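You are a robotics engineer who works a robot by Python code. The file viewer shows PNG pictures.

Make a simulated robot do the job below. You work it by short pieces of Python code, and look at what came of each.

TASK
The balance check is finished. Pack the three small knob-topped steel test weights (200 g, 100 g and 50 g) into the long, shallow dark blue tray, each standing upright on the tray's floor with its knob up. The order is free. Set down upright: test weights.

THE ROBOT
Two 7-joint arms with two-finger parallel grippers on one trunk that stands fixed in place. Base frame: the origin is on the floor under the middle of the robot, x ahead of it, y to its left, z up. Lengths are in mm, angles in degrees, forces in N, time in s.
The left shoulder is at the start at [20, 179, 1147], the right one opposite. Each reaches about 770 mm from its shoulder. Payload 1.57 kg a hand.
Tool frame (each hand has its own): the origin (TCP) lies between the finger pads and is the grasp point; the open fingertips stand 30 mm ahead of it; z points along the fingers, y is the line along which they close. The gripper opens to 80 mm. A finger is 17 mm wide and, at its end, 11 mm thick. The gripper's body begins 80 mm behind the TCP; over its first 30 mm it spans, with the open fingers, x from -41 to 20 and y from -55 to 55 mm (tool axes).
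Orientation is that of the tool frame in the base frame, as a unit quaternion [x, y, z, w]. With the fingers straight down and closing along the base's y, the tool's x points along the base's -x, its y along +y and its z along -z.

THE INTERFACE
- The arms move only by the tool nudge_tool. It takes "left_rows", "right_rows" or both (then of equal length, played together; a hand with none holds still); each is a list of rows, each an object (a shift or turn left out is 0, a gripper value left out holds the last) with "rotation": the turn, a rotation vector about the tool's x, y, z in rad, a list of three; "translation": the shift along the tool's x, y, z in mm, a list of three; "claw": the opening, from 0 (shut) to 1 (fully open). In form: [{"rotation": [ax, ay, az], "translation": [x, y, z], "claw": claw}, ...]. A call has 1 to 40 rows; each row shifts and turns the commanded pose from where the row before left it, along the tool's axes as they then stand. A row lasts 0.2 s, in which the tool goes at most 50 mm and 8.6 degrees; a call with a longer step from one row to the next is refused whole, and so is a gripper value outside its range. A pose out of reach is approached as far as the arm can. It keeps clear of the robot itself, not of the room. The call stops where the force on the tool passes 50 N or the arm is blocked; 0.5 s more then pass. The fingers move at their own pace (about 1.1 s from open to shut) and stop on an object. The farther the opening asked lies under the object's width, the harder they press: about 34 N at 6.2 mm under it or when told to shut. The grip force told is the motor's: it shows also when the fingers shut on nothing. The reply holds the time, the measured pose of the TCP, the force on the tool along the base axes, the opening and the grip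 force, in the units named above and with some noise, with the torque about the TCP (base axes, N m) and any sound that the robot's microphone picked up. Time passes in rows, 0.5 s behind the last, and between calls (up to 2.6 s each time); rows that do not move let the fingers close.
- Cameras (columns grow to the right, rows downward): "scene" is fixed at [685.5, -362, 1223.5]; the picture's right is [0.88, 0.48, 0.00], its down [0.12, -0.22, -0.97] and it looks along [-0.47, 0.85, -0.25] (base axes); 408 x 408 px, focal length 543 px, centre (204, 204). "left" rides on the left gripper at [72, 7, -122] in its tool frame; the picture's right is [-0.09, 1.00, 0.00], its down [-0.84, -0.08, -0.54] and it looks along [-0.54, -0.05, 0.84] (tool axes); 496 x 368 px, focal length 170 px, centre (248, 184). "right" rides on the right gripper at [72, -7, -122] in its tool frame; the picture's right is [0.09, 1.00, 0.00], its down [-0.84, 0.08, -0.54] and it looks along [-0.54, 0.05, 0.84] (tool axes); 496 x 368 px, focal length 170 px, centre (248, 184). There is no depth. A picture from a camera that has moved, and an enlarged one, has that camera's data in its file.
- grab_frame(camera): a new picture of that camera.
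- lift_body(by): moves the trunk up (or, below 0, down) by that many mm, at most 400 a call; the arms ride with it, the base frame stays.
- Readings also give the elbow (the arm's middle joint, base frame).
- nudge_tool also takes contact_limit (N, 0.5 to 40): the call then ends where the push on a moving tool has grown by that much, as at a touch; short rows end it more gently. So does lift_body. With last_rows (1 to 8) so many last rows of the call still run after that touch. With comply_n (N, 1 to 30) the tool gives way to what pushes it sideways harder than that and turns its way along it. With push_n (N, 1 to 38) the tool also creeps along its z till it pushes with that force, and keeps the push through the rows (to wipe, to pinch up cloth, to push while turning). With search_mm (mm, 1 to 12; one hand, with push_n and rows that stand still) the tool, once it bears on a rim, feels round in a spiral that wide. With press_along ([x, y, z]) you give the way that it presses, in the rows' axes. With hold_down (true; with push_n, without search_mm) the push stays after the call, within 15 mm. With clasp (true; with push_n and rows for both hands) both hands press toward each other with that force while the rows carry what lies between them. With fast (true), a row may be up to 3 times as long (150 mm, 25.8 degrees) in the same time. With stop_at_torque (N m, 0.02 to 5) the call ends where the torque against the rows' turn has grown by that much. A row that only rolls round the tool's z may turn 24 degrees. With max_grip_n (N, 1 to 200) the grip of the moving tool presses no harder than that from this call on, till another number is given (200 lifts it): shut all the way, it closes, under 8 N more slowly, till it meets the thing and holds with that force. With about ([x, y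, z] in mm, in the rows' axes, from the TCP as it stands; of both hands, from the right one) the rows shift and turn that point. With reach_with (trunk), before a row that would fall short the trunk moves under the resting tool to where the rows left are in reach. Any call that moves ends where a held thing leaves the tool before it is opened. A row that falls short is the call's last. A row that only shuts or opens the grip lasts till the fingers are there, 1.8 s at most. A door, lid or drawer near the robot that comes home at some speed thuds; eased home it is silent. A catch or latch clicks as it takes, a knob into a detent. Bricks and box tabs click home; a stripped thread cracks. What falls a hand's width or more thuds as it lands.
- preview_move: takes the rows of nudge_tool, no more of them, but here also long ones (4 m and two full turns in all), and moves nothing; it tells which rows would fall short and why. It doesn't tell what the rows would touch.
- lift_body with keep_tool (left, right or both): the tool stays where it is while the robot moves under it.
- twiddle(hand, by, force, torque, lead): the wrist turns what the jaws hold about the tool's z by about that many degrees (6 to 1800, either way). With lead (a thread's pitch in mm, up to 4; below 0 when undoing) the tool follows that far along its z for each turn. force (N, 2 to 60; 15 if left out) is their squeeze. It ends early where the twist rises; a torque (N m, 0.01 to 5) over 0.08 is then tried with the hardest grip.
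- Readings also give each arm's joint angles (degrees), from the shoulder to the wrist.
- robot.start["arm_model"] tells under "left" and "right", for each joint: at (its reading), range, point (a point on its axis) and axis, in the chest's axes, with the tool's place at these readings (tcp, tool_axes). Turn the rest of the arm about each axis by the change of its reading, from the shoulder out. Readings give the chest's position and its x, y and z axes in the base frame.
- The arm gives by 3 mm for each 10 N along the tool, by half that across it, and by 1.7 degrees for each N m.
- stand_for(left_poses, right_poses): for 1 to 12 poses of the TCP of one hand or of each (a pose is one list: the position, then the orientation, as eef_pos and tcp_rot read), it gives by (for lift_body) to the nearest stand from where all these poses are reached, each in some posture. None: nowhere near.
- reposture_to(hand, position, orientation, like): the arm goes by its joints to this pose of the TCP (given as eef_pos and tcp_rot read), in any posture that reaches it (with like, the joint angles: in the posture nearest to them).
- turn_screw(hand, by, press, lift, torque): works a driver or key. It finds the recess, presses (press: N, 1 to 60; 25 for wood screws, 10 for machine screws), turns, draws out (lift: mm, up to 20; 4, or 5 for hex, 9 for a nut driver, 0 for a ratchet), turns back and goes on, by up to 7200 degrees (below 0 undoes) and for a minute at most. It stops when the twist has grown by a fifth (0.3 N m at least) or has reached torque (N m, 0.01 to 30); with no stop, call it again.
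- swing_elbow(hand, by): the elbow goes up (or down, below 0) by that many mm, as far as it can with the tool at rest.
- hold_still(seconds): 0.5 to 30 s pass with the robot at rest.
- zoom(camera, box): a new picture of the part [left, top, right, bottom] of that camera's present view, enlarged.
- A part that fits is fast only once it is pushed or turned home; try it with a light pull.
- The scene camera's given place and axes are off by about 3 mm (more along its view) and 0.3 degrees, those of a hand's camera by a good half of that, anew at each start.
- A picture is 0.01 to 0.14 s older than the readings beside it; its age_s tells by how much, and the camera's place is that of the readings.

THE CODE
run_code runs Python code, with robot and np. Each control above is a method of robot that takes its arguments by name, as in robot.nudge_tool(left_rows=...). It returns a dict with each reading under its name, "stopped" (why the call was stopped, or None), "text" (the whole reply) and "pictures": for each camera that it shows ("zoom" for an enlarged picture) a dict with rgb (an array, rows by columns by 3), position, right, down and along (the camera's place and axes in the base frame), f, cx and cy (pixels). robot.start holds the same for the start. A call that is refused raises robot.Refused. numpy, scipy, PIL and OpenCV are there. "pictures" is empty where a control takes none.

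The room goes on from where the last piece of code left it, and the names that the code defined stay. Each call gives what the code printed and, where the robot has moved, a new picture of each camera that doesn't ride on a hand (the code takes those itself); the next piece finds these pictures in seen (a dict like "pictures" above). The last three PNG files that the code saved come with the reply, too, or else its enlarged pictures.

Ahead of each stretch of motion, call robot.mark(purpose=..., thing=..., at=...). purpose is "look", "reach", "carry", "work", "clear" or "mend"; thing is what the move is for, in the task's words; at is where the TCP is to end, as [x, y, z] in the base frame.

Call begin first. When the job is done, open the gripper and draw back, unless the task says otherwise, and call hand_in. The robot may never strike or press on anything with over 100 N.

Request:
begin()

```text
The code runs in /workdir/runs/start0.
time: 0.0
left_eef_pos: [331.2, 430.4, 1094.6]
left_tcp_rot: [0.0, 1.0, 0.0, 0.0]
left_wrist_force: [0.0, 0.2, -0.3]
left_wrist_torque: [0.01, -0.01, -0.01]
left_finger_gap: 79.8
left_grip_force: 0.0
left_joint angles: [-11.7, 110.0, 23.6, 91.6, 110.1, -99.9, 9.6]
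left_elbow: [67.3, 448.7, 1247.9]
right_eef_pos: [271.6, 50.7, 1225.0]
right_tcp_rot: [0.001, 1.0, 0.0, 0.0]
right_wrist_force: [0.2, -0.3, -0.8]
right_wrist_torque: [0.04, 0.0, 0.0]
right_finger_gap: 80.0
right_grip_force: 0.1
right_joint angles: [121.0, 6.6, -66.7, 86.4, -57.5, 115.2, -86.2]
right_elbow: [265.0, -187.6, 1308.3]
trunk travel left (down, up): [-200.0, 370.0]
chest position: [0.0, -1.1, 1146.5]
chest axes: [[1.0, 0.0, 0.0], [0.0, 1.0, 0.0], [0.0, 0.0, 1.0]]
at 0 s; pictures: scene
```

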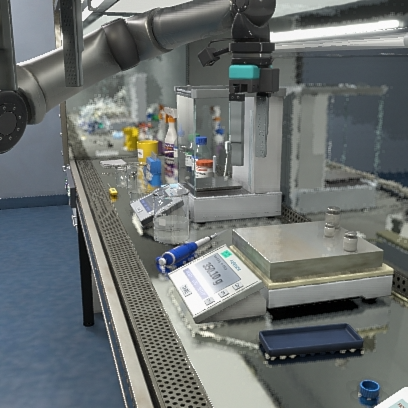

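```python
from PIL import Image
import json
print(robot.start.keys())
def save(p,name,s=1):
    im=Image.fromarray(p['rgb'])
    if s!=1: im=im.resize((int(im.width*s),int(im.height*s)),Image.LANCZOS)
    im.save(name)
r=robot.grab_frame(camera='left'); pl=r['pictures']['left']; save(pl,'l0.png',2)
r=robot.grab_frame(camera='right'); pr=r['pictures']['right']; save(pr,'r0.png',2)
r=robot.zoom(camera='scene',box=[220,180,408,408]); pz=r['pictures']['zoom']; save(pz,'z0.png')
for p in (pl,pr,pz): print({k:(v if k!='rgb' else v.shape) for k,v in p.items()})
print(robot.start['arm_model'])
```

```text
dict_keys(['stopped', 'text', 'time', 'left_eef_pos', 'left_tcp_rot', 'left_wrist_force', 'left_wrist_torque', 'left_finger_gap', 'left_grip_force', 'left_joint angles', 'left_elbow', 'right_eef_pos', 'right_tcp_rot', 'right_wrist_force', 'right_wrist_torque', 'right_finger_gap', 'right_grip_force', 'right_joint angles', 'right_elbow', 'trunk travel left (down, up)', 'chest position', 'chest axes', 'pictures', 'arm_model'])
{'position': array([ 261.1,  438.3, 1217.1]), 'right': array([ 0.0926,  0.9957, -0.0012]), 'down': array([ 0.8372, -0.0772,  0.5415]), 'along': array([ 0.5391, -0.0511, -0.8407]), 'f': 169.5, 'cx': 248.0, 'cy': 184.0, 'age_s': 0.043, 'rgb': (368, 496, 3)}
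{'position': array([ 202.2,   44.1, 1347. ]), 'right': array([-9.220e-02,  9.958e-01,  7.000e-04]), 'down': array([0.8362, 0.0771, 0.5429]), 'along': array([ 0.5405,  0.0507, -0.8398]), 'f': 169.5, 'cx': 248.0, 'cy': 184.0, 'age_s': 0.04, 'rgb': (368, 496, 3)}
{'position': array([ 685.5, -362. , 1223.5]), 'right': array([0.8765, 0.4814, 0.    ]), 'down': array([ 0.122 , -0.2221, -0.9674]), 'along': array([-0.4657,  0.8479, -0.2534]), 'f': 970.9, 'cx': 42.9, 'cy': 42.9, 'age_s': 0.044, 'rgb': (408, 408, 3)}
{'left': {'at': [-11.72, 109.95, 23.56, 91.64, 110.13, -99.9, 9.57], 'range': [[-66.0, 170.0], [-23.0, 147.0], [-147.0, 147.0], [2.0, 144.0], [-164.0, 164.0], [-115.0, 115.0], [-172.0, 172.0]], 'point': [[20.0, 113.2, 0.0], [20.0, 179.2, 0.0], [26.1, 261.3, 29.2], [67.8, 449.1, 102.4], [154.1, 461.5, 126.8], [331.6, 431.7, 158.3], [331.6, 431.7, 103.3]], 'axis': [[0.0, -1.0, 0.0], [0.9792, 0.0, -0.2031], [-0.0693, -0.94, -0.3341], [0.2163, 0.3128, -0.9249], [-0.9715, 0.1632, -0.172], [-0.1656, -0.9862, -0.0002], [-0.0002, -0.0002, 1.0]], 'slides': [False, False, False, False, False, False, False], 'tcp': [331.7, 431.7, -51.7], 'tool_axes': [[-1.0, -0.0007, -0.0002], [-0.0007, 1.0, 0.0002], [0.0002, 0.0002, -1.0]]}, 'right': {'at': [121.0, 6.63, -66.66, 86.44, -57.52, 115.16, -86.18], 'range': [[-66.0, 170.0], [-23.0, 147.0], [-147.0, 147.0], [2.0, 144.0], [-164.0, 164.0], [-115.0, 115.0], [-172.0, 172.0]], 'point': [[20.0, -113.2, 0.0], [20.0, -179.2, 0.0], [94.4, -189.3, 44.7], [264.7, -187.0, 160.1], [283.8, -114.2, 210.5], [272.8, 50.9, 288.2], [272.8, 50.9, 233.2]], 'axis': [[0.0, -1.0, 0.0], [0.515, 0.0, -0.8572], [0.8515, -0.1154, 0.5116], [-0.512, -0.3936, 0.7635], [-0.0602, 0.9031, 0.4252], [-0.9978, -0.0665, 0.0], [0.0, 0.0001, -1.0]], 'slides': [False, False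, False, False, False, False, False], 'tcp': [272.8, 50.9, 78.2], 'tool_axes': [[-1.0, 0.0002, 0.0], [0.0002, 1.0, 0.0001], [0.0, 0.0001, -1.0]]}}
at 0 s; pictures: l0.png, r0.png, z0.png
```

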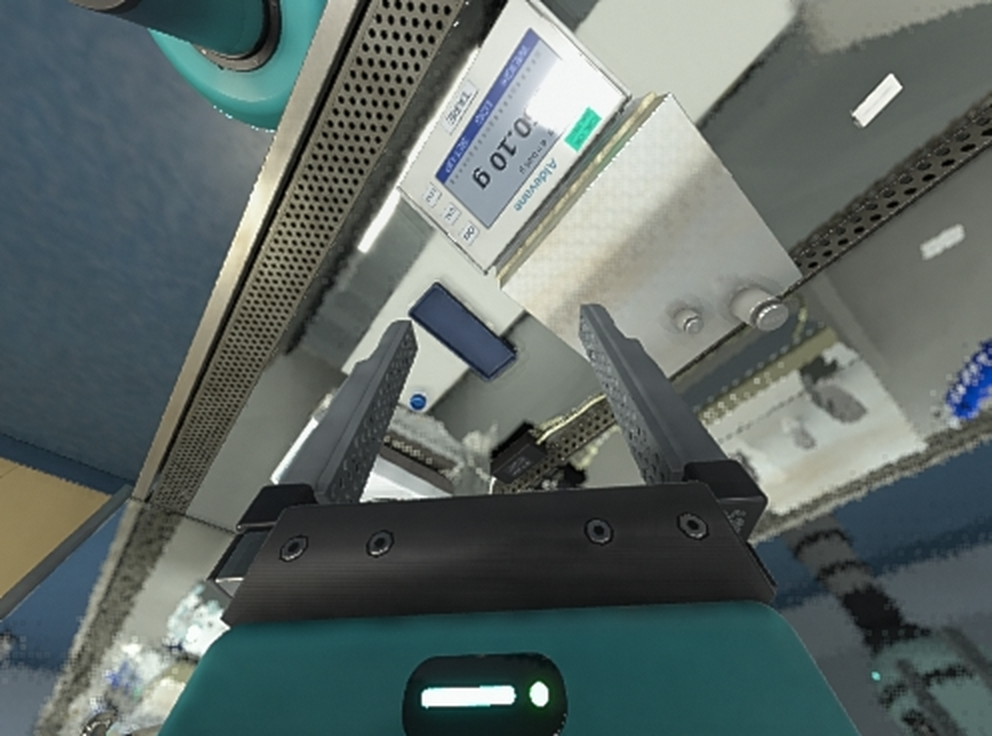

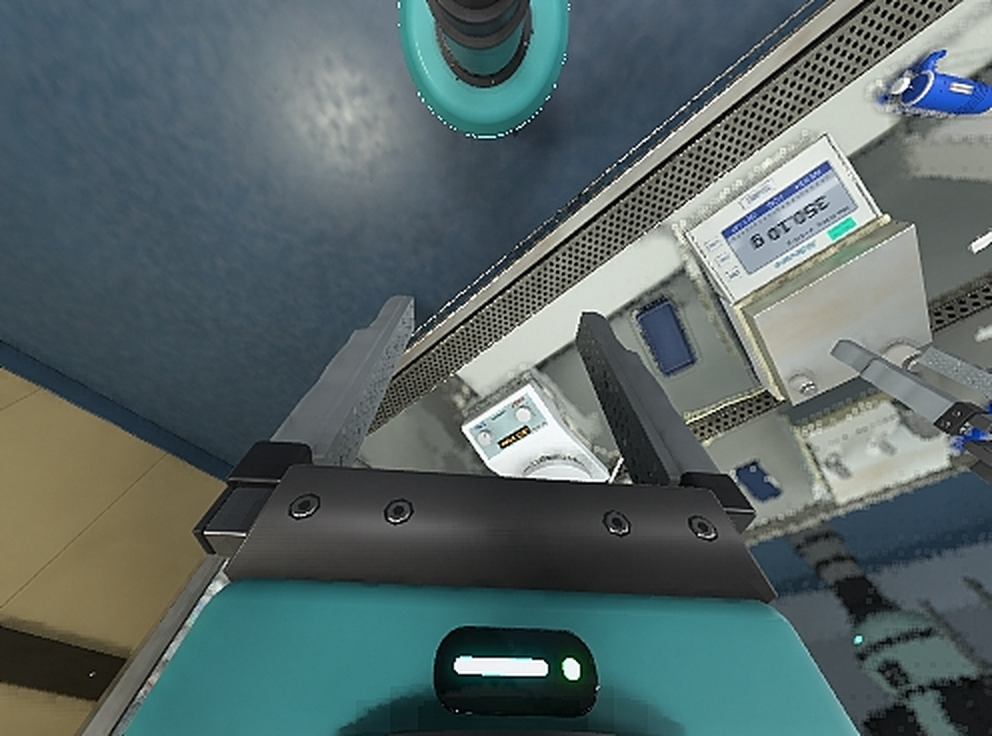

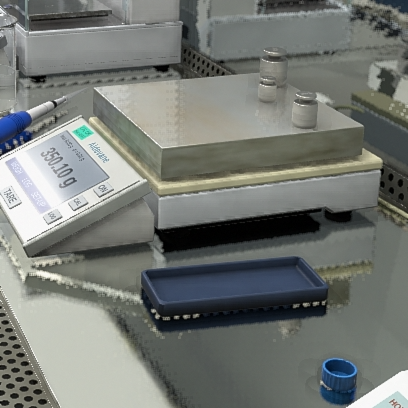

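```python
Z={}
def zm(cam,box,name,s=2):
    r=robot.zoom(camera=cam,box=box); p=r['pictures']['zoom']; Z[name]=p; save(p,name+'.png',s); print(name,{k:(v if k!='rgb' else v.shape) for k,v in p.items()}); return p
zm('scene',[310,195,378,263],'zs_w')
zm('left',[320,120,410,187],'zl_w')
zm('right',[380,150,480,224],'zr_w')
```

```text
zs_w {'position': array([ 685.5, -362. , 1223.5]), 'right': array([0.8765, 0.4814, 0.    ]), 'down': array([ 0.122 , -0.2221, -0.9674]), 'along': array([-0.4657,  0.8479, -0.2534]), 'f': 3255.5, 'cx': -636.0, 'cy': 54.0, 'age_s': 0.044, 'rgb': (408, 408, 3)}
zl_w {'position': array([ 261.1,  438.3, 1217.1]), 'right': array([ 0.0926,  0.9957, -0.0012]), 'down': array([ 0.8372, -0.0772,  0.5415]), 'along': array([ 0.5391, -0.0511, -0.8407]), 'f': 931.1, 'cx': -394.6, 'cy': 351.5, 'age_s': 0.043, 'rgb': (368, 496, 3)}
zr_w {'position': array([ 202.2,   44.1, 1347. ]), 'right': array([-9.220e-02,  9.958e-01,  7.000e-04]), 'down': array([0.8362, 0.0771, 0.5429]), 'along': array([ 0.5405,  0.0507, -0.8398]), 'f': 840.8, 'cx': -654.7, 'cy': 169.1, 'age_s': 0.04, 'rgb': (368, 496, 3)}
at 0 s; pictures: zs_w.png, zl_w.png, zr_w.png
```

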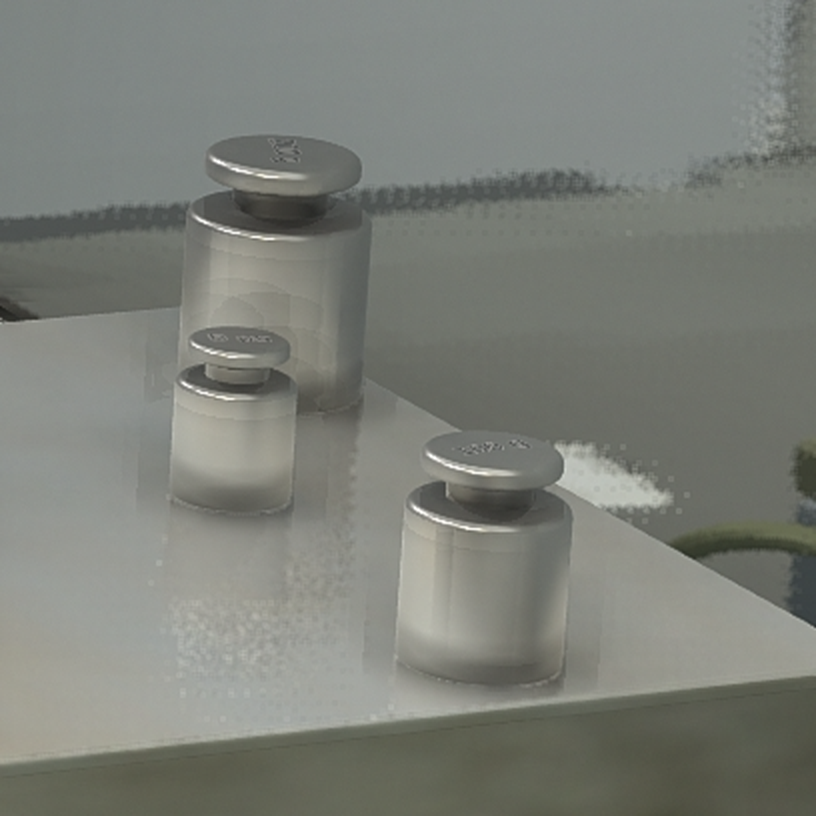

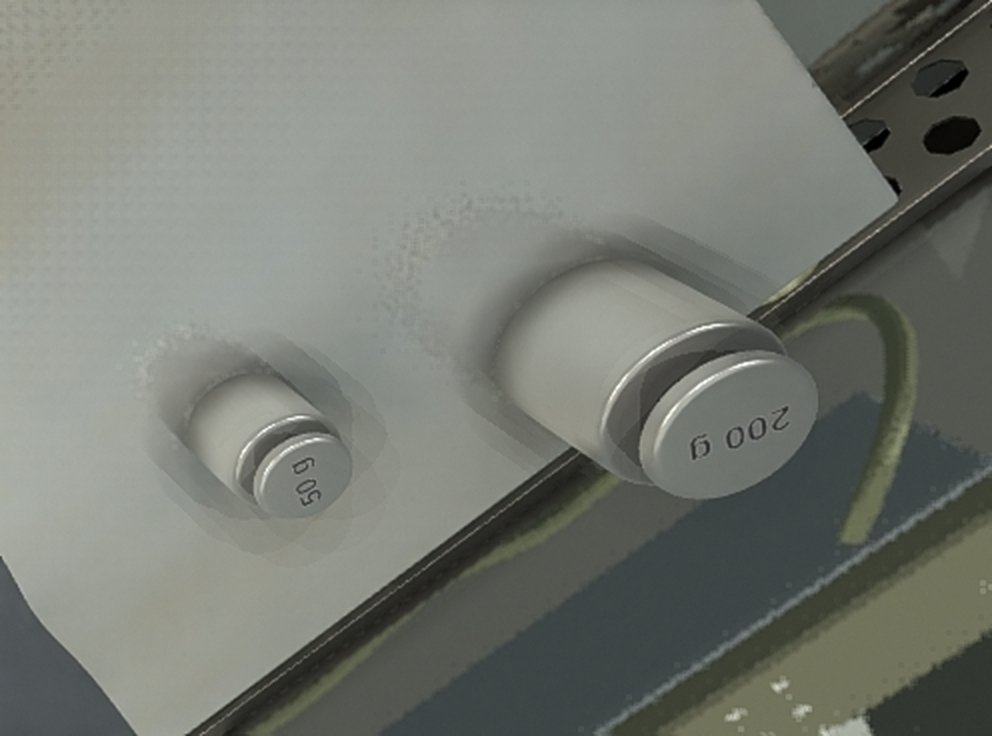

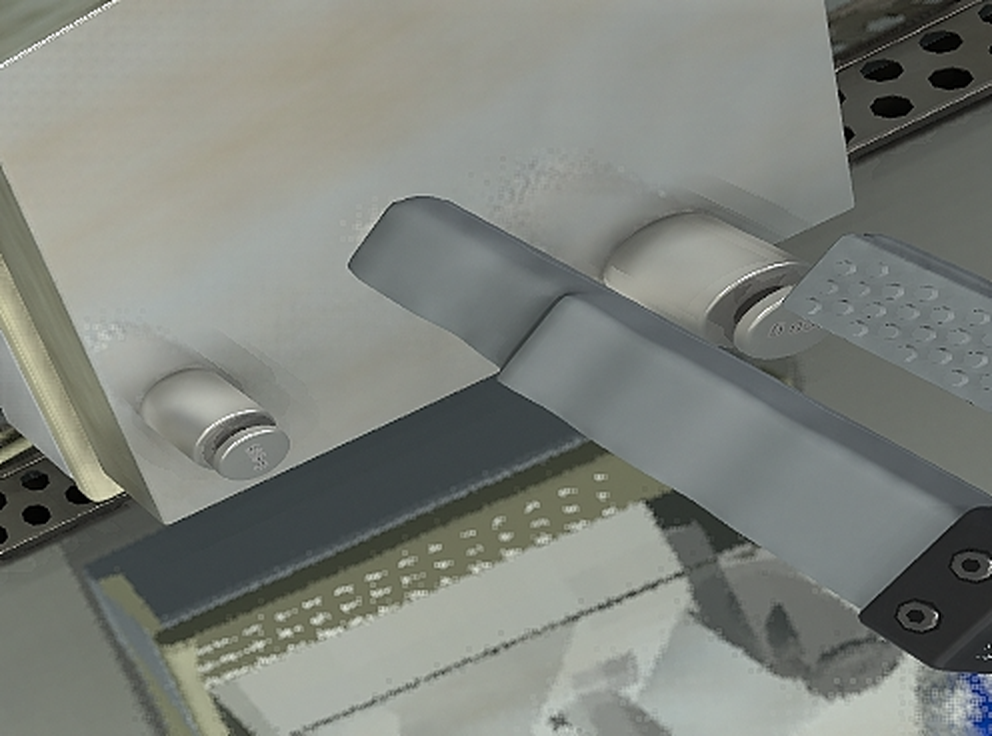

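```python
def ray(p,u,v,s=1):
    u=u/s; v=v/s
    d=p['along']+p['right']*(u-p['cx'])/p['f']+p['down']*(v-p['cy'])/p['f']
    return np.array(p['position'],float), d/np.linalg.norm(d)
def tri(*rays):
    A=np.zeros((3,3));b=np.zeros(3)
    for o,d in rays:
        M=np.eye(3)-np.outer(d,d);A+=M;b+=M@o
    x=np.linalg.solve(A,b)
    return x,[round(float(np.linalg.norm(np.cross(x-o,d))),1) for o,d in rays]
def onz(r,z):
    o,d=r; return o+d*(z-o[2])/d[2]
def proj(p,x,s=1):
    v=np.array(x)-p['position']; z=v@p['along']
    return np.array([p['cx']+p['f']*(v@p['right'])/z,p['cy']+p['f']*(v@p['down'])/z])*s
np.set_printoptions(precision=1,suppress=True)
print('200',tri(ray(Z['zs_w'],284,155,2),ray(Z['zl_w'],734,428,2)))
print('50',tri(ray(Z['zs_w'],240,340,2),ray(Z['zl_w'],305,477,2)))
print('100',tri(ray(Z['zs_w'],493,450,2),ray(Z['zr_w'],254,455,2)))
print('pan corner',tri(ray(Z['zl_w'],900,203,2),ray(Z['zr_w'],855,205,2)))
zm('scene',[250,290,374,414-6],'zs_t')
zm('left',[190,133,276,197],'zl_t')
zm('right',[290,135,376,199],'zr_t')
```

```text
200 (array([409.6, 671.1, 942.2]), [1.9, 1.9])
50 (array([420. , 613.1, 927.3]), [1.7, 1.7])
100 (array([472.2, 558.8, 930.6]), [3.5, 3.5])
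pan corner (array([385.5, 717.1, 900.7]), [3.1, 3.1])
zs_t {'position': array([ 685.5, -362. , 1223.5]), 'right': array([0.9, 0.5, 0. ]), 'down': array([ 0.1, -0.2, -1. ]), 'along': array([-0.5,  0.8, -0.3]), 'f': 1785.3, 'cx': -151.4, 'cy': -263.2, 'age_s': 0.044, 'rgb': (408, 408, 3)}
zl_t {'position': array([ 261.1,  438.3, 1217.1]), 'right': array([ 0.1,  1. , -0. ]), 'down': array([ 0.8, -0.1,  0.5]), 'along': array([ 0.5, -0.1, -0.8]), 'f': 974.7, 'cx': 334.2, 'cy': 293.2, 'age_s': 0.043, 'rgb': (368, 496, 3)}
zr_t {'position': array([ 202.2,   44.1, 1347. ]), 'right': array([-0.1,  1. ,  0. ]), 'down': array([0.8, 0.1, 0.5]), 'along': array([ 0.5,  0.1, -0.8]), 'f': 974.7, 'cx': -240.8, 'cy': 281.8, 'age_s': 0.04, 'rgb': (368, 496, 3)}
at 0 s; pictures: zs_t.png, zl_t.png, zr_t.png
```

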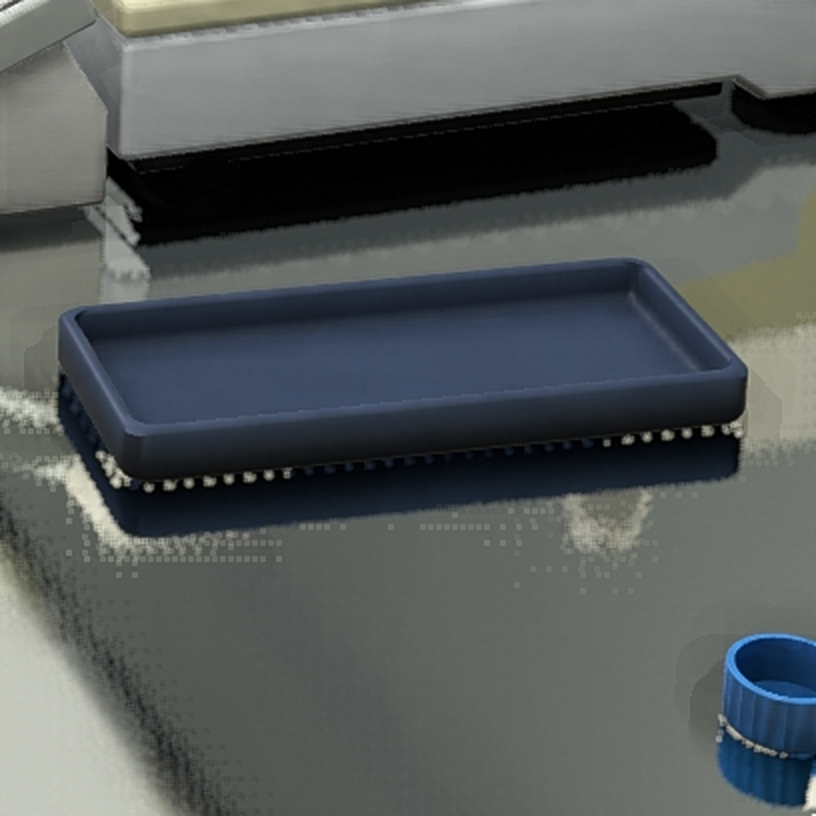

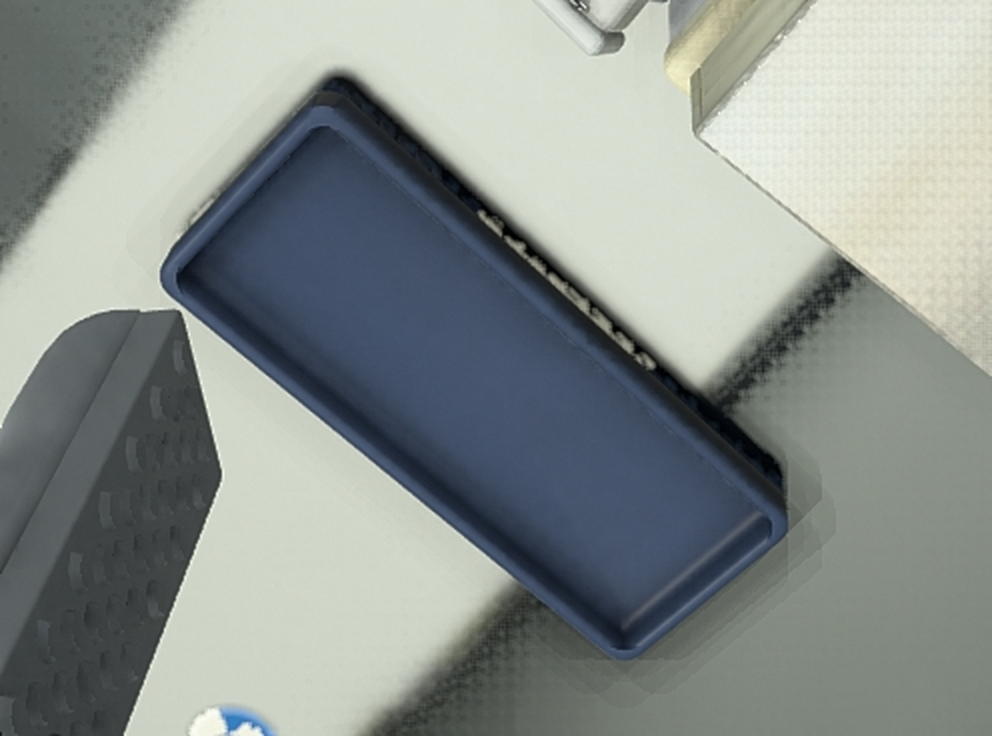

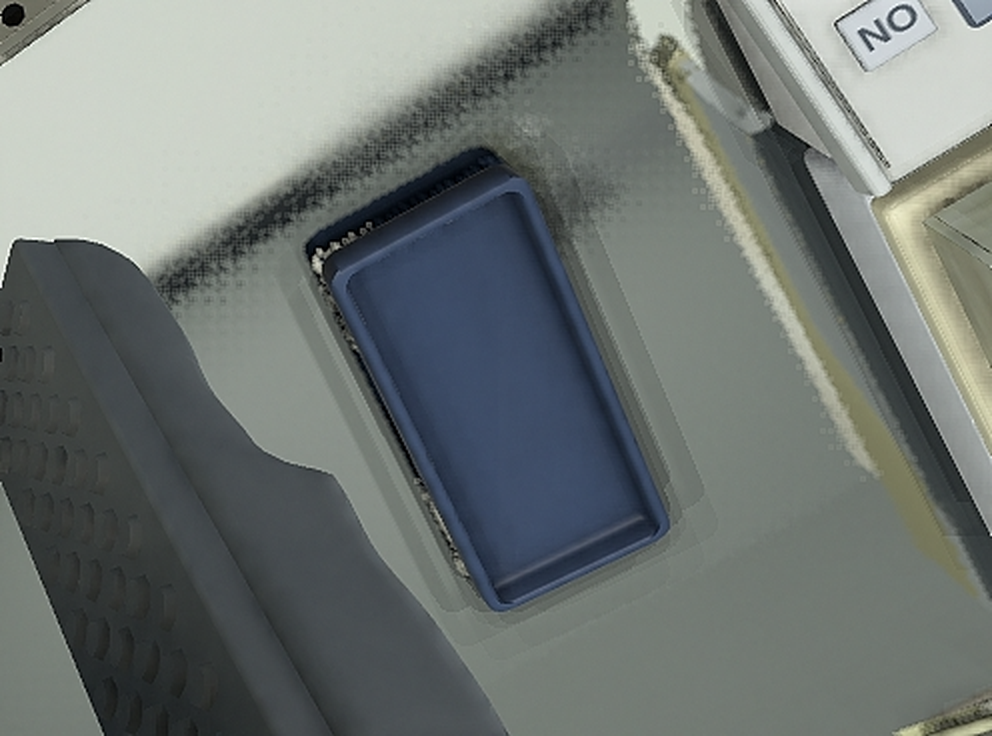

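```python
cs={'A':((72,313),(325,112),(523,183)),'B':((637,263),(780,528),(663,533)),'C':((741,372),(624,652),(498,605)),'D':((133,428),(168,278),(338,280))}
TC={}
for k,(a,b,c) in cs.items():
    x,e=tri(ray(Z['zs_t'],*a,2),ray(Z['zl_t'],*b,2),ray(Z['zr_t'],*c,2)); TC[k]=x; print(k,x,e, tri(ray(Z['zs_t'],*a,2),ray(Z['zl_t'],*b,2)))
print(np.linalg.norm(TC['A']-TC['B']),np.linalg.norm(TC['D']-TC['C']),np.linalg.norm(TC['A']-TC['D']),np.linalg.norm(TC['B']-TC['C']))
ax=(TC['B']-TC['A']+TC['C']-TC['D']); print(np.degrees(np.arctan2(ax[1],ax[0])), sum(TC.values())/4)
p=Z['zs_w']
for n,x,w,wk,top,bot in (('200',[409.6,671.1,942.2],186,155,155,395),('50',[420,613.1,927.3],124,102,340,497),('100',[472.2,558.8,930.6],169,141,450,660)):
    d=(np.array(x)-p['position'])@p['along']; k=d/p['f']/2
    print(n,'dia',w*k,'knob',wk*k,'h',(bot-top)*k/0.96)
d=(TC['D']-p['position'])@p['along']; print('tray h',(478-428)*d/Z['zs_t']['f']/2/0.9)
r=robot.zoom(camera='scene',box=[150,0,408,258]); save(r['pictures']['zoom'],'a.png',2)
r=robot.zoom(camera='scene',box=[150,150,408,408]); save(r['pictures']['zoom'],'b.png',2)
save(robot.grab_frame(camera='scene')['pictures']['scene'],'c.png',2)
```

```text
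A [391.3 353.6 815.6] [2.4, 1.8, 3.6] (array([393.1, 353.1, 816.8]), [0.8, 0.8])
B [502.7 442.9 815.7] [2.2, 1.6, 3.4] (array([504.2, 442.4, 817. ]), [0.6, 0.6])
C [536.4 401.8 814.3] [3.2, 1.5, 4.2] (array([538.1, 401.5, 816. ]), [1.2, 1.2])
D [425.3 310.8 815.6] [1.5, 1.7, 3.1] (array([426.5, 311. , 816.9]), [0.1, 0.1])
142.76112610991765 143.68950976281812 54.613998649476535 53.19712471017389
39.02010005293406 [463.9 377.3 815.3]
200 dia 30.730523489479342 knob 25.608769574566118 h 41.3044670557518
50 dia 19.530099413300572 knob 16.06508177545692 h 25.75794361465213
100 dia 24.769907435109815 knob 20.666017445860852 h 32.06164054100753
tray h 12.370138688670934
at 0 s; pictures: a.png, b.png, c.png
```

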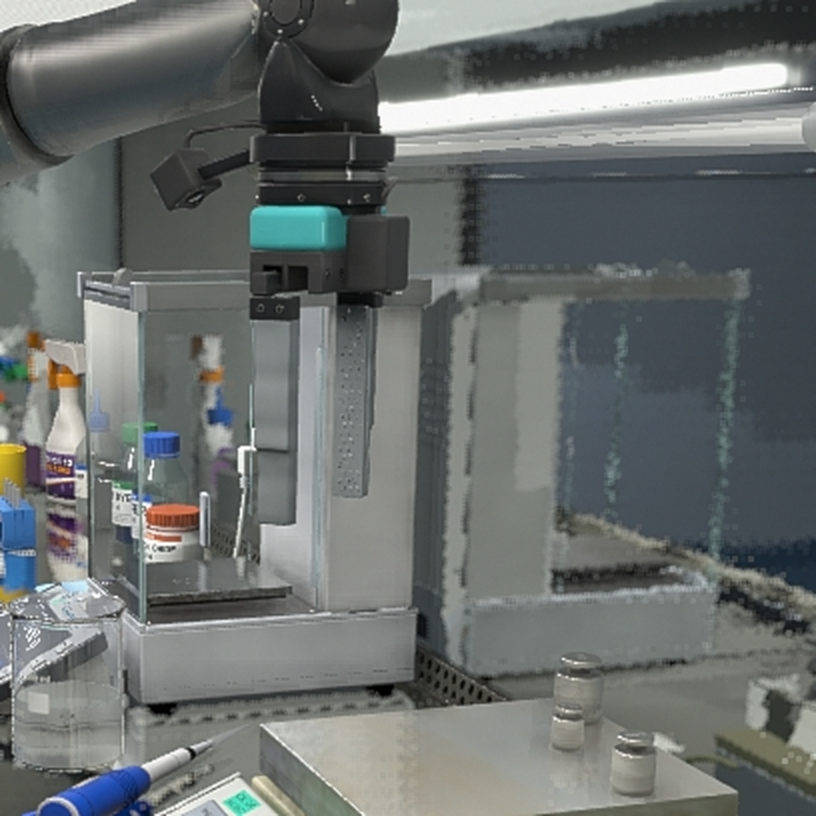

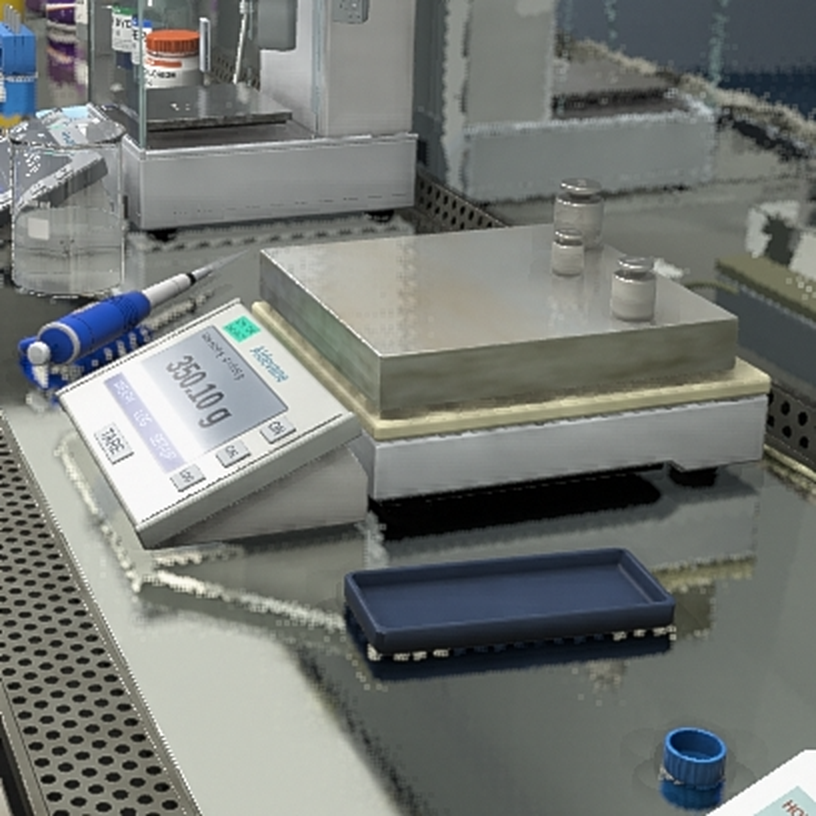

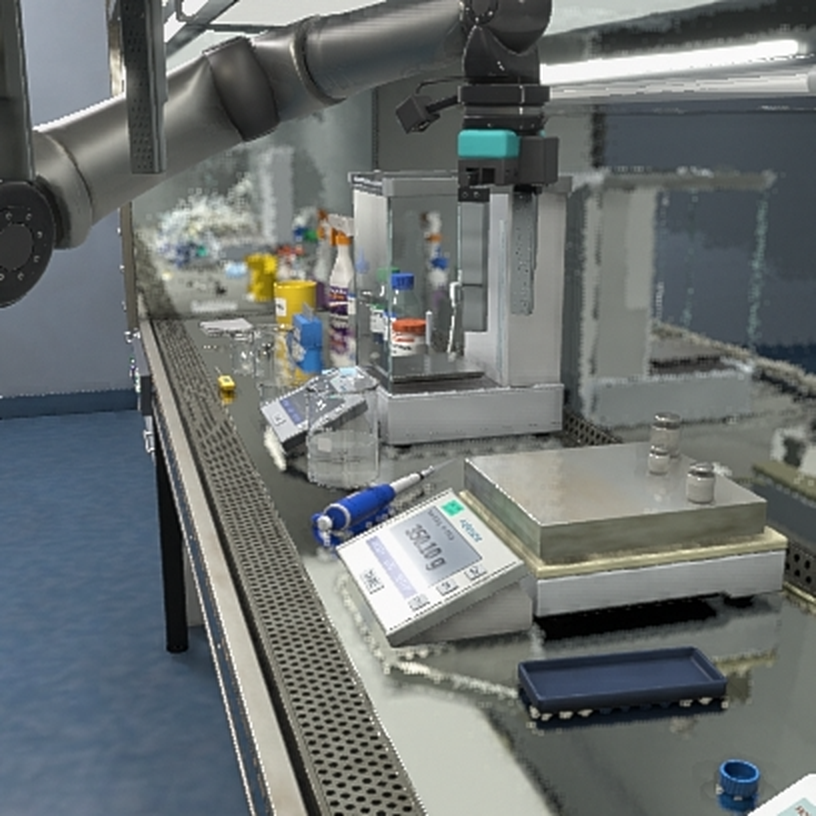

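```python
pb=robot.zoom(camera='scene',box=[150,150,408,408])['pictures']['zoom']
U=np.array([np.cos(np.radians(39)),np.sin(np.radians(39)),0]); V=np.array([-U[1],U[0],0])
def uv(x): return np.array([x@U,x@V,x[2]])
# pan corners
for n,a,b in (('front-right',(381,355),(497,285)),('front-left',(261,250),(671,92))):
    x,e=tri(ray(pb,*a,2),ray(pl,*b,2)); print(n,x,e,uv(x))
x,e=tri(ray(pb,738,320,2),ray(Z['zr_w'],167,524,2)); print('rear right',x,e,uv(x))
print('rear left',uv(onz(ray(Z['zl_w'],900,203,2),902)))
for n,x in (('200',[409.6,671.1,942.2]),('50',[420,613.1,927.3]),('100',[472.2,558.8,930.6])): print(n,uv(np.array(x)))
for k in TC: print(k,uv(TC[k]))
zm('left',[330,110,490,229],'zl_wall')
zm('scene',[215,90,295,170],'zs_f')
zm('scene',[40,0,240,200],'zs_top')
```

```text
front-right [372.5 430.2 901.5] [3.2, 3.2] [560.2  99.9 901.5]
front-left [238.5 567.9 902.1] [0.8, 0.8] [542.7 291.2 902.1]
rear right [524.7 588.1 896.2] [3.0, 3.0] [777.9 126.8 896.2]
rear left [752.9 312.8 902. ]
200 [740.7 263.8 942.2]
50 [712.2 212.2 927.3]
100 [718.6 137.1 930.6]
A [526.6  28.5 815.6]
B [669.4  27.9 815.7]
C [669.8 -25.3 814.3]
D [526.1 -26.1 815.6]
zl_wall {'position': array([ 261.1,  438.3, 1217.1]), 'right': array([ 0.1,  1. , -0. ]), 'down': array([ 0.8, -0.1,  0.5]), 'along': array([ 0.5, -0.1, -0.8]), 'f': 524.2, 'cx': -253.0, 'cy': 228.8, 'age_s': 0.043, 'rgb': (368, 496, 3)}
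zs_f {'position': array([ 685.5, -362. , 1223.5]), 'right': array([0.9, 0.5, 0. ]), 'down': array([ 0.1, -0.2, -1. ]), 'along': array([-0.5,  0.8, -0.3]), 'f': 2767.2, 'cx': -56.1, 'cy': 581.4, 'age_s': 0.044, 'rgb': (408, 408, 3)}
zs_top {'position': array([ 685.5, -362. , 1223.5]), 'right': array([0.9, 0.5, 0. ]), 'down': array([ 0.1, -0.2, -1. ]), 'along': array([-0.5,  0.8, -0.3]), 'f': 1106.9, 'cx': 334.6, 'cy': 416.2, 'age_s': 0.044, 'rgb': (408, 408, 3)}
at 0 s; pictures: zl_wall.png, zs_f.png, zs_top.png
```

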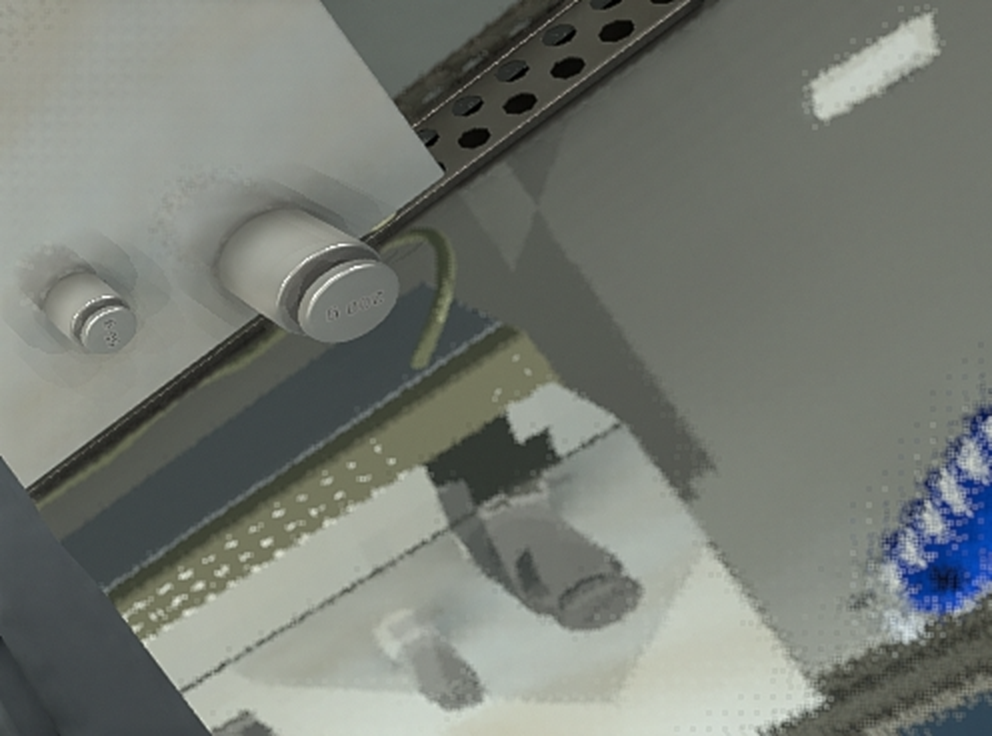

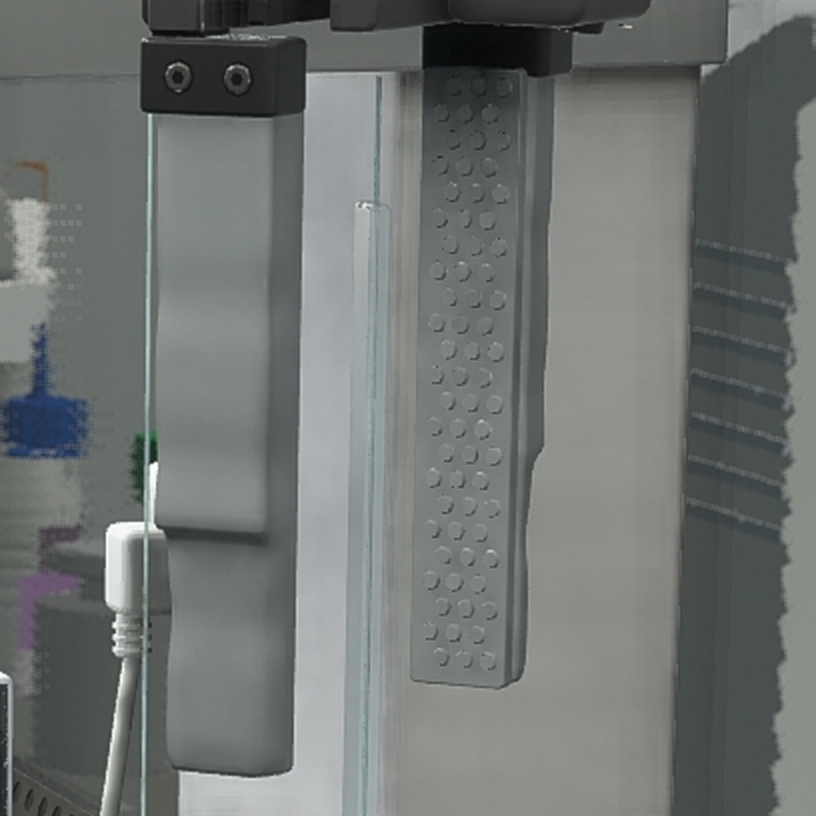

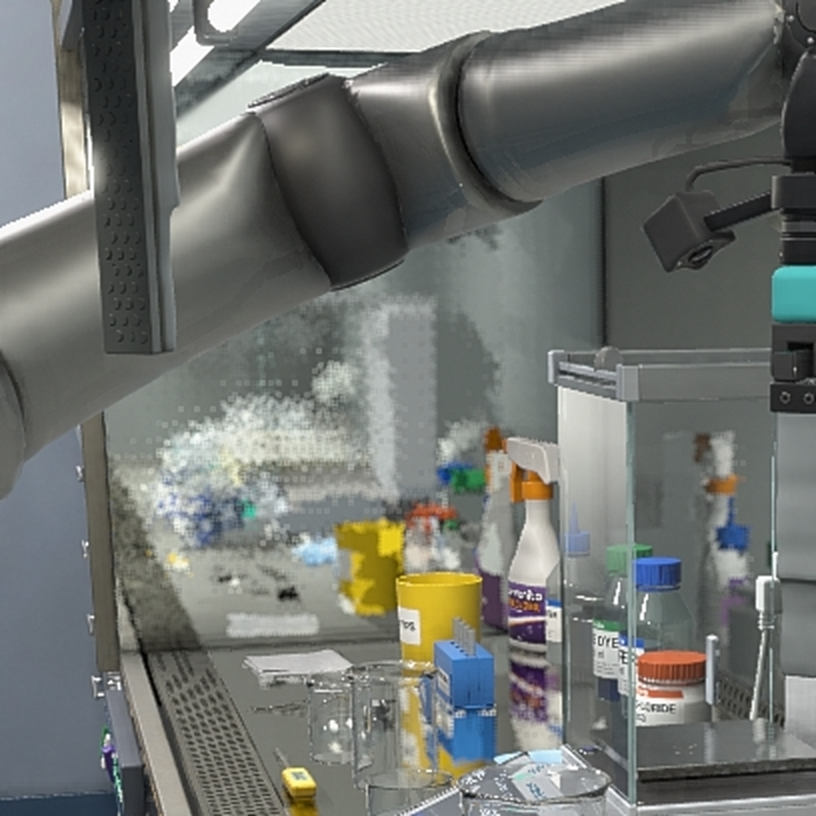

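```python
from scipy.spatial.transform import Rotation as Rot, Slerp
m=onz(ray(Z['zl_wall'],598,603,2),942); print('mirror',uv(m),'wall u',(uv(m)[0]+740.7)/2)
def Rt(yaw,tilt):
    a=np.radians(yaw);t=np.radians(tilt)
    u=np.array([np.cos(a),np.sin(a),0]);v=np.array([-np.sin(a),np.cos(a),0]);k=np.array([0,0,1.])
    z=np.sin(t)*u-np.cos(t)*k; x=np.cross(v,z)
    return Rot.from_matrix(np.stack([x,v,z],1))
def rows_from(p0,R0,poses):
    rows=[];p,R=np.array(p0,float),R0
    for q in poses:
        row={'translation':R.inv().apply(np.array(q[0])-p).tolist(),'rotation':(R.inv()*q[1]).as_rotvec().tolist()}
        if len(q)>2 and q[2] is not None: row['claw']=float(q[2])
        rows.append(row);p,R=np.array(q[0],float),q[1]
    return rows
P0=np.array(robot.start['left_eef_pos']);R0=Rot.from_quat(robot.start['left_tcp_rot'])
def tcp_for_tip(tip,R): return np.array(tip)-R.apply([0,0,30])
for yaw,tilt in ((39,25),(39,30),(45,30),(39,35),(39,40)):
    R=Rt(yaw,tilt)
    g=tcp_for_tip([409.6,671.1,918],R); t=tcp_for_tip([497,404,822],R)
    wr=g-R.apply([0,0,210]); print(yaw,tilt,g,'wrist dist',np.linalg.norm(wr-[20,179,1147]))
    r=robot.preview_move(left_rows=rows_from(P0,R0,[(g-R.apply([0,0,60]),R),(g,R),(g+[0,0,50],R),(t+[0,0,130],R),(t,R)]))
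    print(r['text'])
```

```text
mirror [911.3 281.5 942. ] wall u 826.024482347404
39 25 [399.7 663.1 945.2] wrist dist 529.270841757037
every row is in reach
39 30 [397.9 661.7 944. ] wrist dist 511.67034912274517
every row is in reach
45 30 [399.  660.5 944. ] wrist dist 509.0860495659762
every row is in reach
39 35 [396.2 660.3 942.6] wrist dist 495.3066148106977
every row is in reach
39 40 [394.6 659.  941. ] wrist dist 480.43659336166394
every row is in reach
at 0 s; pictures: scene
```

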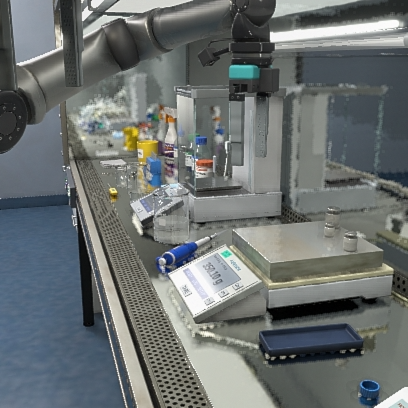

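```python
from scipy.interpolate import PchipInterpolator
S={'p':P0.copy(),'R':R0,'claw':1.0}
def ease(s): return s*s*(3-2*s)
def path(pts,R1=None,claw=None,n=None,vmax=38,rot_span=(0,1),claw_span=(0,1),bez=False):
    p0,Ra=S['p'],S['R']; R1=Ra if R1 is None else R1
    P=np.array([p0]+[np.array(q,float) for q in pts])
    t=np.linspace(0,1,400)
    from math import comb
    k=len(P)-1
    C=sum(comb(k,i)*((1-t)**(k-i)*t**i)[:,None]*P[i] for i in range(k+1))
    L=np.r_[0,np.cumsum(np.linalg.norm(np.diff(C,axis=0),axis=1))]
    ang=np.degrees((Ra.inv()*R1).magnitude())
    if n is None: n=int(np.ceil(max(1.5*L[-1]/vmax,1.5*ang/7.5/(rot_span[1]-rot_span[0]),2)))
    sl=Slerp([0,1],Rot.concatenate([Ra,R1])); out=[]
    for i in range(1,n+1):
        s=ease(i/n); q=np.array([np.interp(s*L[-1],L,C[:,j]) for j in range(3)])
        sr=ease(np.clip((i/n-rot_span[0])/(rot_span[1]-rot_span[0]),0,1))
        c=None
        if claw is not None:
            c=claw if i/n>=claw_span[0] else None
        out.append((q,sl(sr),c))
    return out
def show(r):
    Rm=Rot.from_quat(r['left_tcp_rot'])
    print('t',r['time'],'stopped',r['stopped'],'pos',r['left_eef_pos'],'err',np.array(r['left_eef_pos'])-S['p'],'rot err',np.degrees((Rm*S['R'].inv()).as_rotvec()).round(2).tolist(),'F',r['left_wrist_force'],'T',r['left_wrist_torque'],'gap',r['left_finger_gap'],'grip',r['left_grip_force'],'elbow',r['left_elbow'],'J',r['left_joint angles'],'chest',r['chest position'])
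def go(poses,**kw):
    rows=rows_from(S['p'],S['R'],poses)
    r=robot.nudge_tool(left_rows=rows,**kw)
    S['p'],S['R']=np.array(poses[-1][0],float),poses[-1][1]; S['last']=r
    show(r); return r
Rp=Rt(45,30)
W200=np.array([409.6,671.1,901.5])
g=tcp_for_tip(W200+[0,0,19],Rp); pre=g-Rp.apply([0,0,55])
ps=path([pre-Rp.apply([0,0,60]),pre],Rp,claw=50/80)
print(len(ps),robot.preview_move(left_rows=rows_from(S['p'],S['R'],ps))['text'])
robot.mark(purpose='reach',thing='200 g test weight',at=g.tolist())
r=go(ps)
p1=robot.grab_frame(camera='left')['pictures']['left']; save(p1,'l1.png',2)
c=proj(p1,W200+[0,0,20]); print(c)
zm('left',[int(c[0]-45),int(c[1]-30),int(c[0]+45),int(c[1]+37)],'l1z')
```

```text
11 every row is in reach
t 2.7 stopped None pos [379.5, 643.7, 994.2] err [-0.   2.7  0.1] rot err [0.09, 0.04, 0.08] F [-0.8, 0.4, 0.6] T [0.02, 0.0, 0.0] gap 50.1 grip 0.1 elbow [54.4, 471.5, 1171.8] J [-13.1, 95.3, 11.8, 73.3, 79.4, -64.3, 33.0] chest [0.0, -1.1, 1146.5]
[247.2 141.8]
l1z {'position': array([ 288.6,  560.4, 1064.4]), 'right': array([-0.6,  0.8,  0. ]), 'down': array([0.4, 0.3, 0.9]), 'along': array([ 0.7,  0.6, -0.5]), 'f': 931.1, 'cx': 253.5, 'cy': 401.0, 'age_s': 0.04, 'rgb': (368, 496, 3)}
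at 3 s; pictures: scene, l1.png, l1z.png
```

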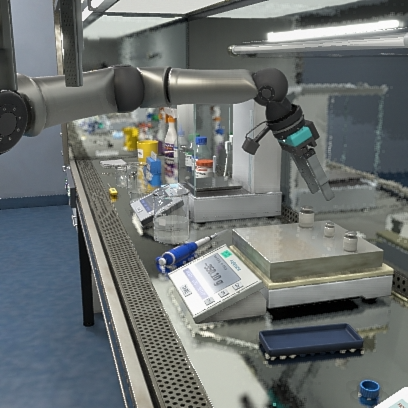

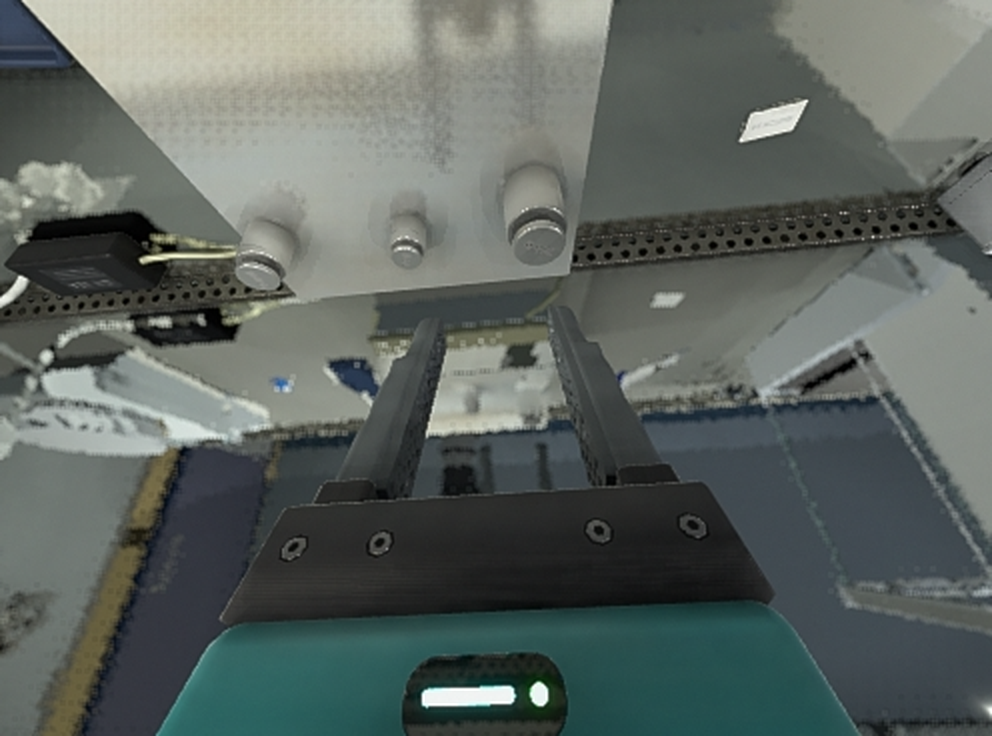

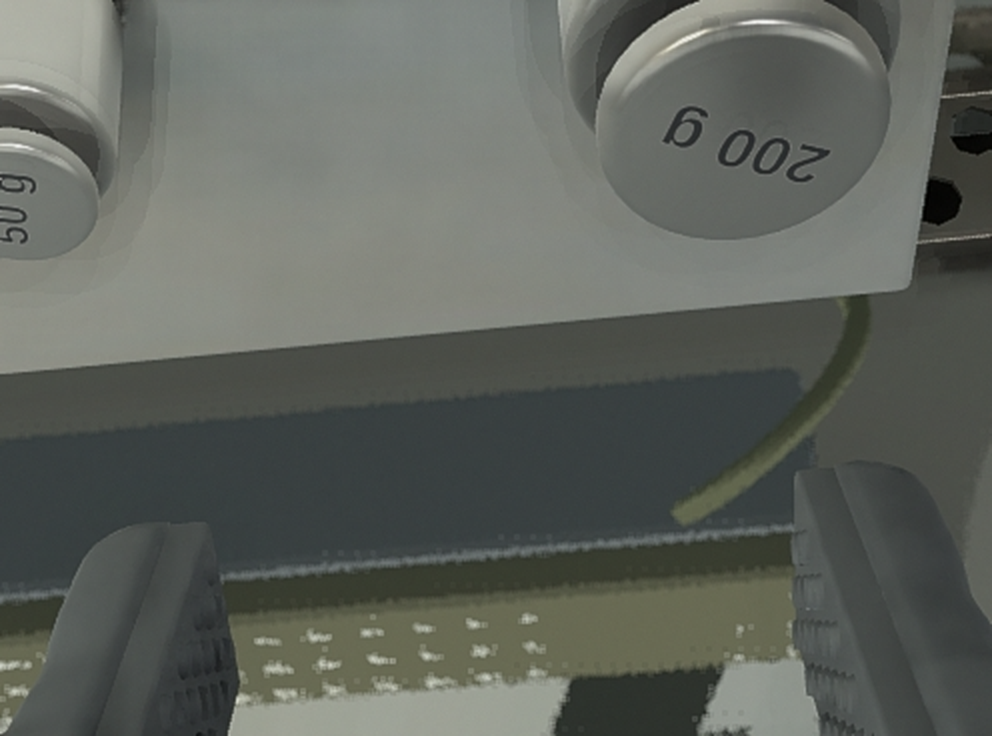

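```python
print(r['text'])
zm('scene',[292,195,368,271],'zs_w2')
zm('left',[228,72,311,134],'l1a')
zm('left',[110,92,222,175],'l1b')
```

```text
time: 2.7
left_eef_pos: [379.5, 643.7, 994.2]
left_tcp_rot: [-0.37, 0.892, 0.1, 0.239]
left_wrist_force: [-0.8, 0.4, 0.6]
left_wrist_torque: [0.02, 0.0, 0.0]
left_finger_gap: 50.1
left_grip_force: 0.1
left_joint angles: [-13.1, 95.3, 11.8, 73.3, 79.4, -64.3, 33.0]
left_elbow: [54.4, 471.5, 1171.8]
right_eef_pos: [271.7, 50.7, 1225.0]
right_tcp_rot: [0.001, 1.0, 0.0, 0.0]
right_wrist_force: [-0.5, 0.1, -0.4]
right_wrist_torque: [-0.01, 0.0, -0.03]
right_finger_gap: 80.0
right_grip_force: 0.0
right_joint angles: [121.0, 6.6, -66.7, 86.4, -57.5, 115.2, -86.2]
right_elbow: [265.0, -187.6, 1308.3]
left joints allow a turn about the tool's z of: [200.0, -140.0]
trunk travel left (down, up): [-200.0, 370.0]
chest position: [0.0, -1.1, 1146.5]
chest axes: [[1.0, 0.0, 0.0], [0.0, 1.0, 0.0], [0.0, 0.0, 1.0]]
zs_w2 {'position': array([ 685.5, -362. , 1223.5]), 'right': array([0.9, 0.5, 0. ]), 'down': array([ 0.1, -0.2, -1. ]), 'along': array([-0.5,  0.8, -0.3]), 'f': 2912.8, 'cx': -472.4, 'cy': 48.3, 'age_s': 0.074, 'rgb': (408, 408, 3)}
l1a {'position': array([ 288.6,  560.4, 1064.4]), 'right': array([-0.6,  0.8,  0. ]), 'down': array([0.4, 0.3, 0.9]), 'along': array([ 0.7,  0.6, -0.5]), 'f': 1006.2, 'cx': 120.4, 'cy': 664.8, 'age_s': 0.04, 'rgb': (368, 496, 3)}
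l1b {'position': array([ 288.6,  560.4, 1064.4]), 'right': array([-0.6,  0.8,  0. ]), 'down': array([0.4, 0.3, 0.9]), 'along': array([ 0.7,  0.6, -0.5]), 'f': 750.7, 'cx': 611.1, 'cy': 407.6, 'age_s': 0.04, 'rgb': (368, 496, 3)}
at 3 s; pictures: zs_w2.png, l1a.png, l1b.png
```

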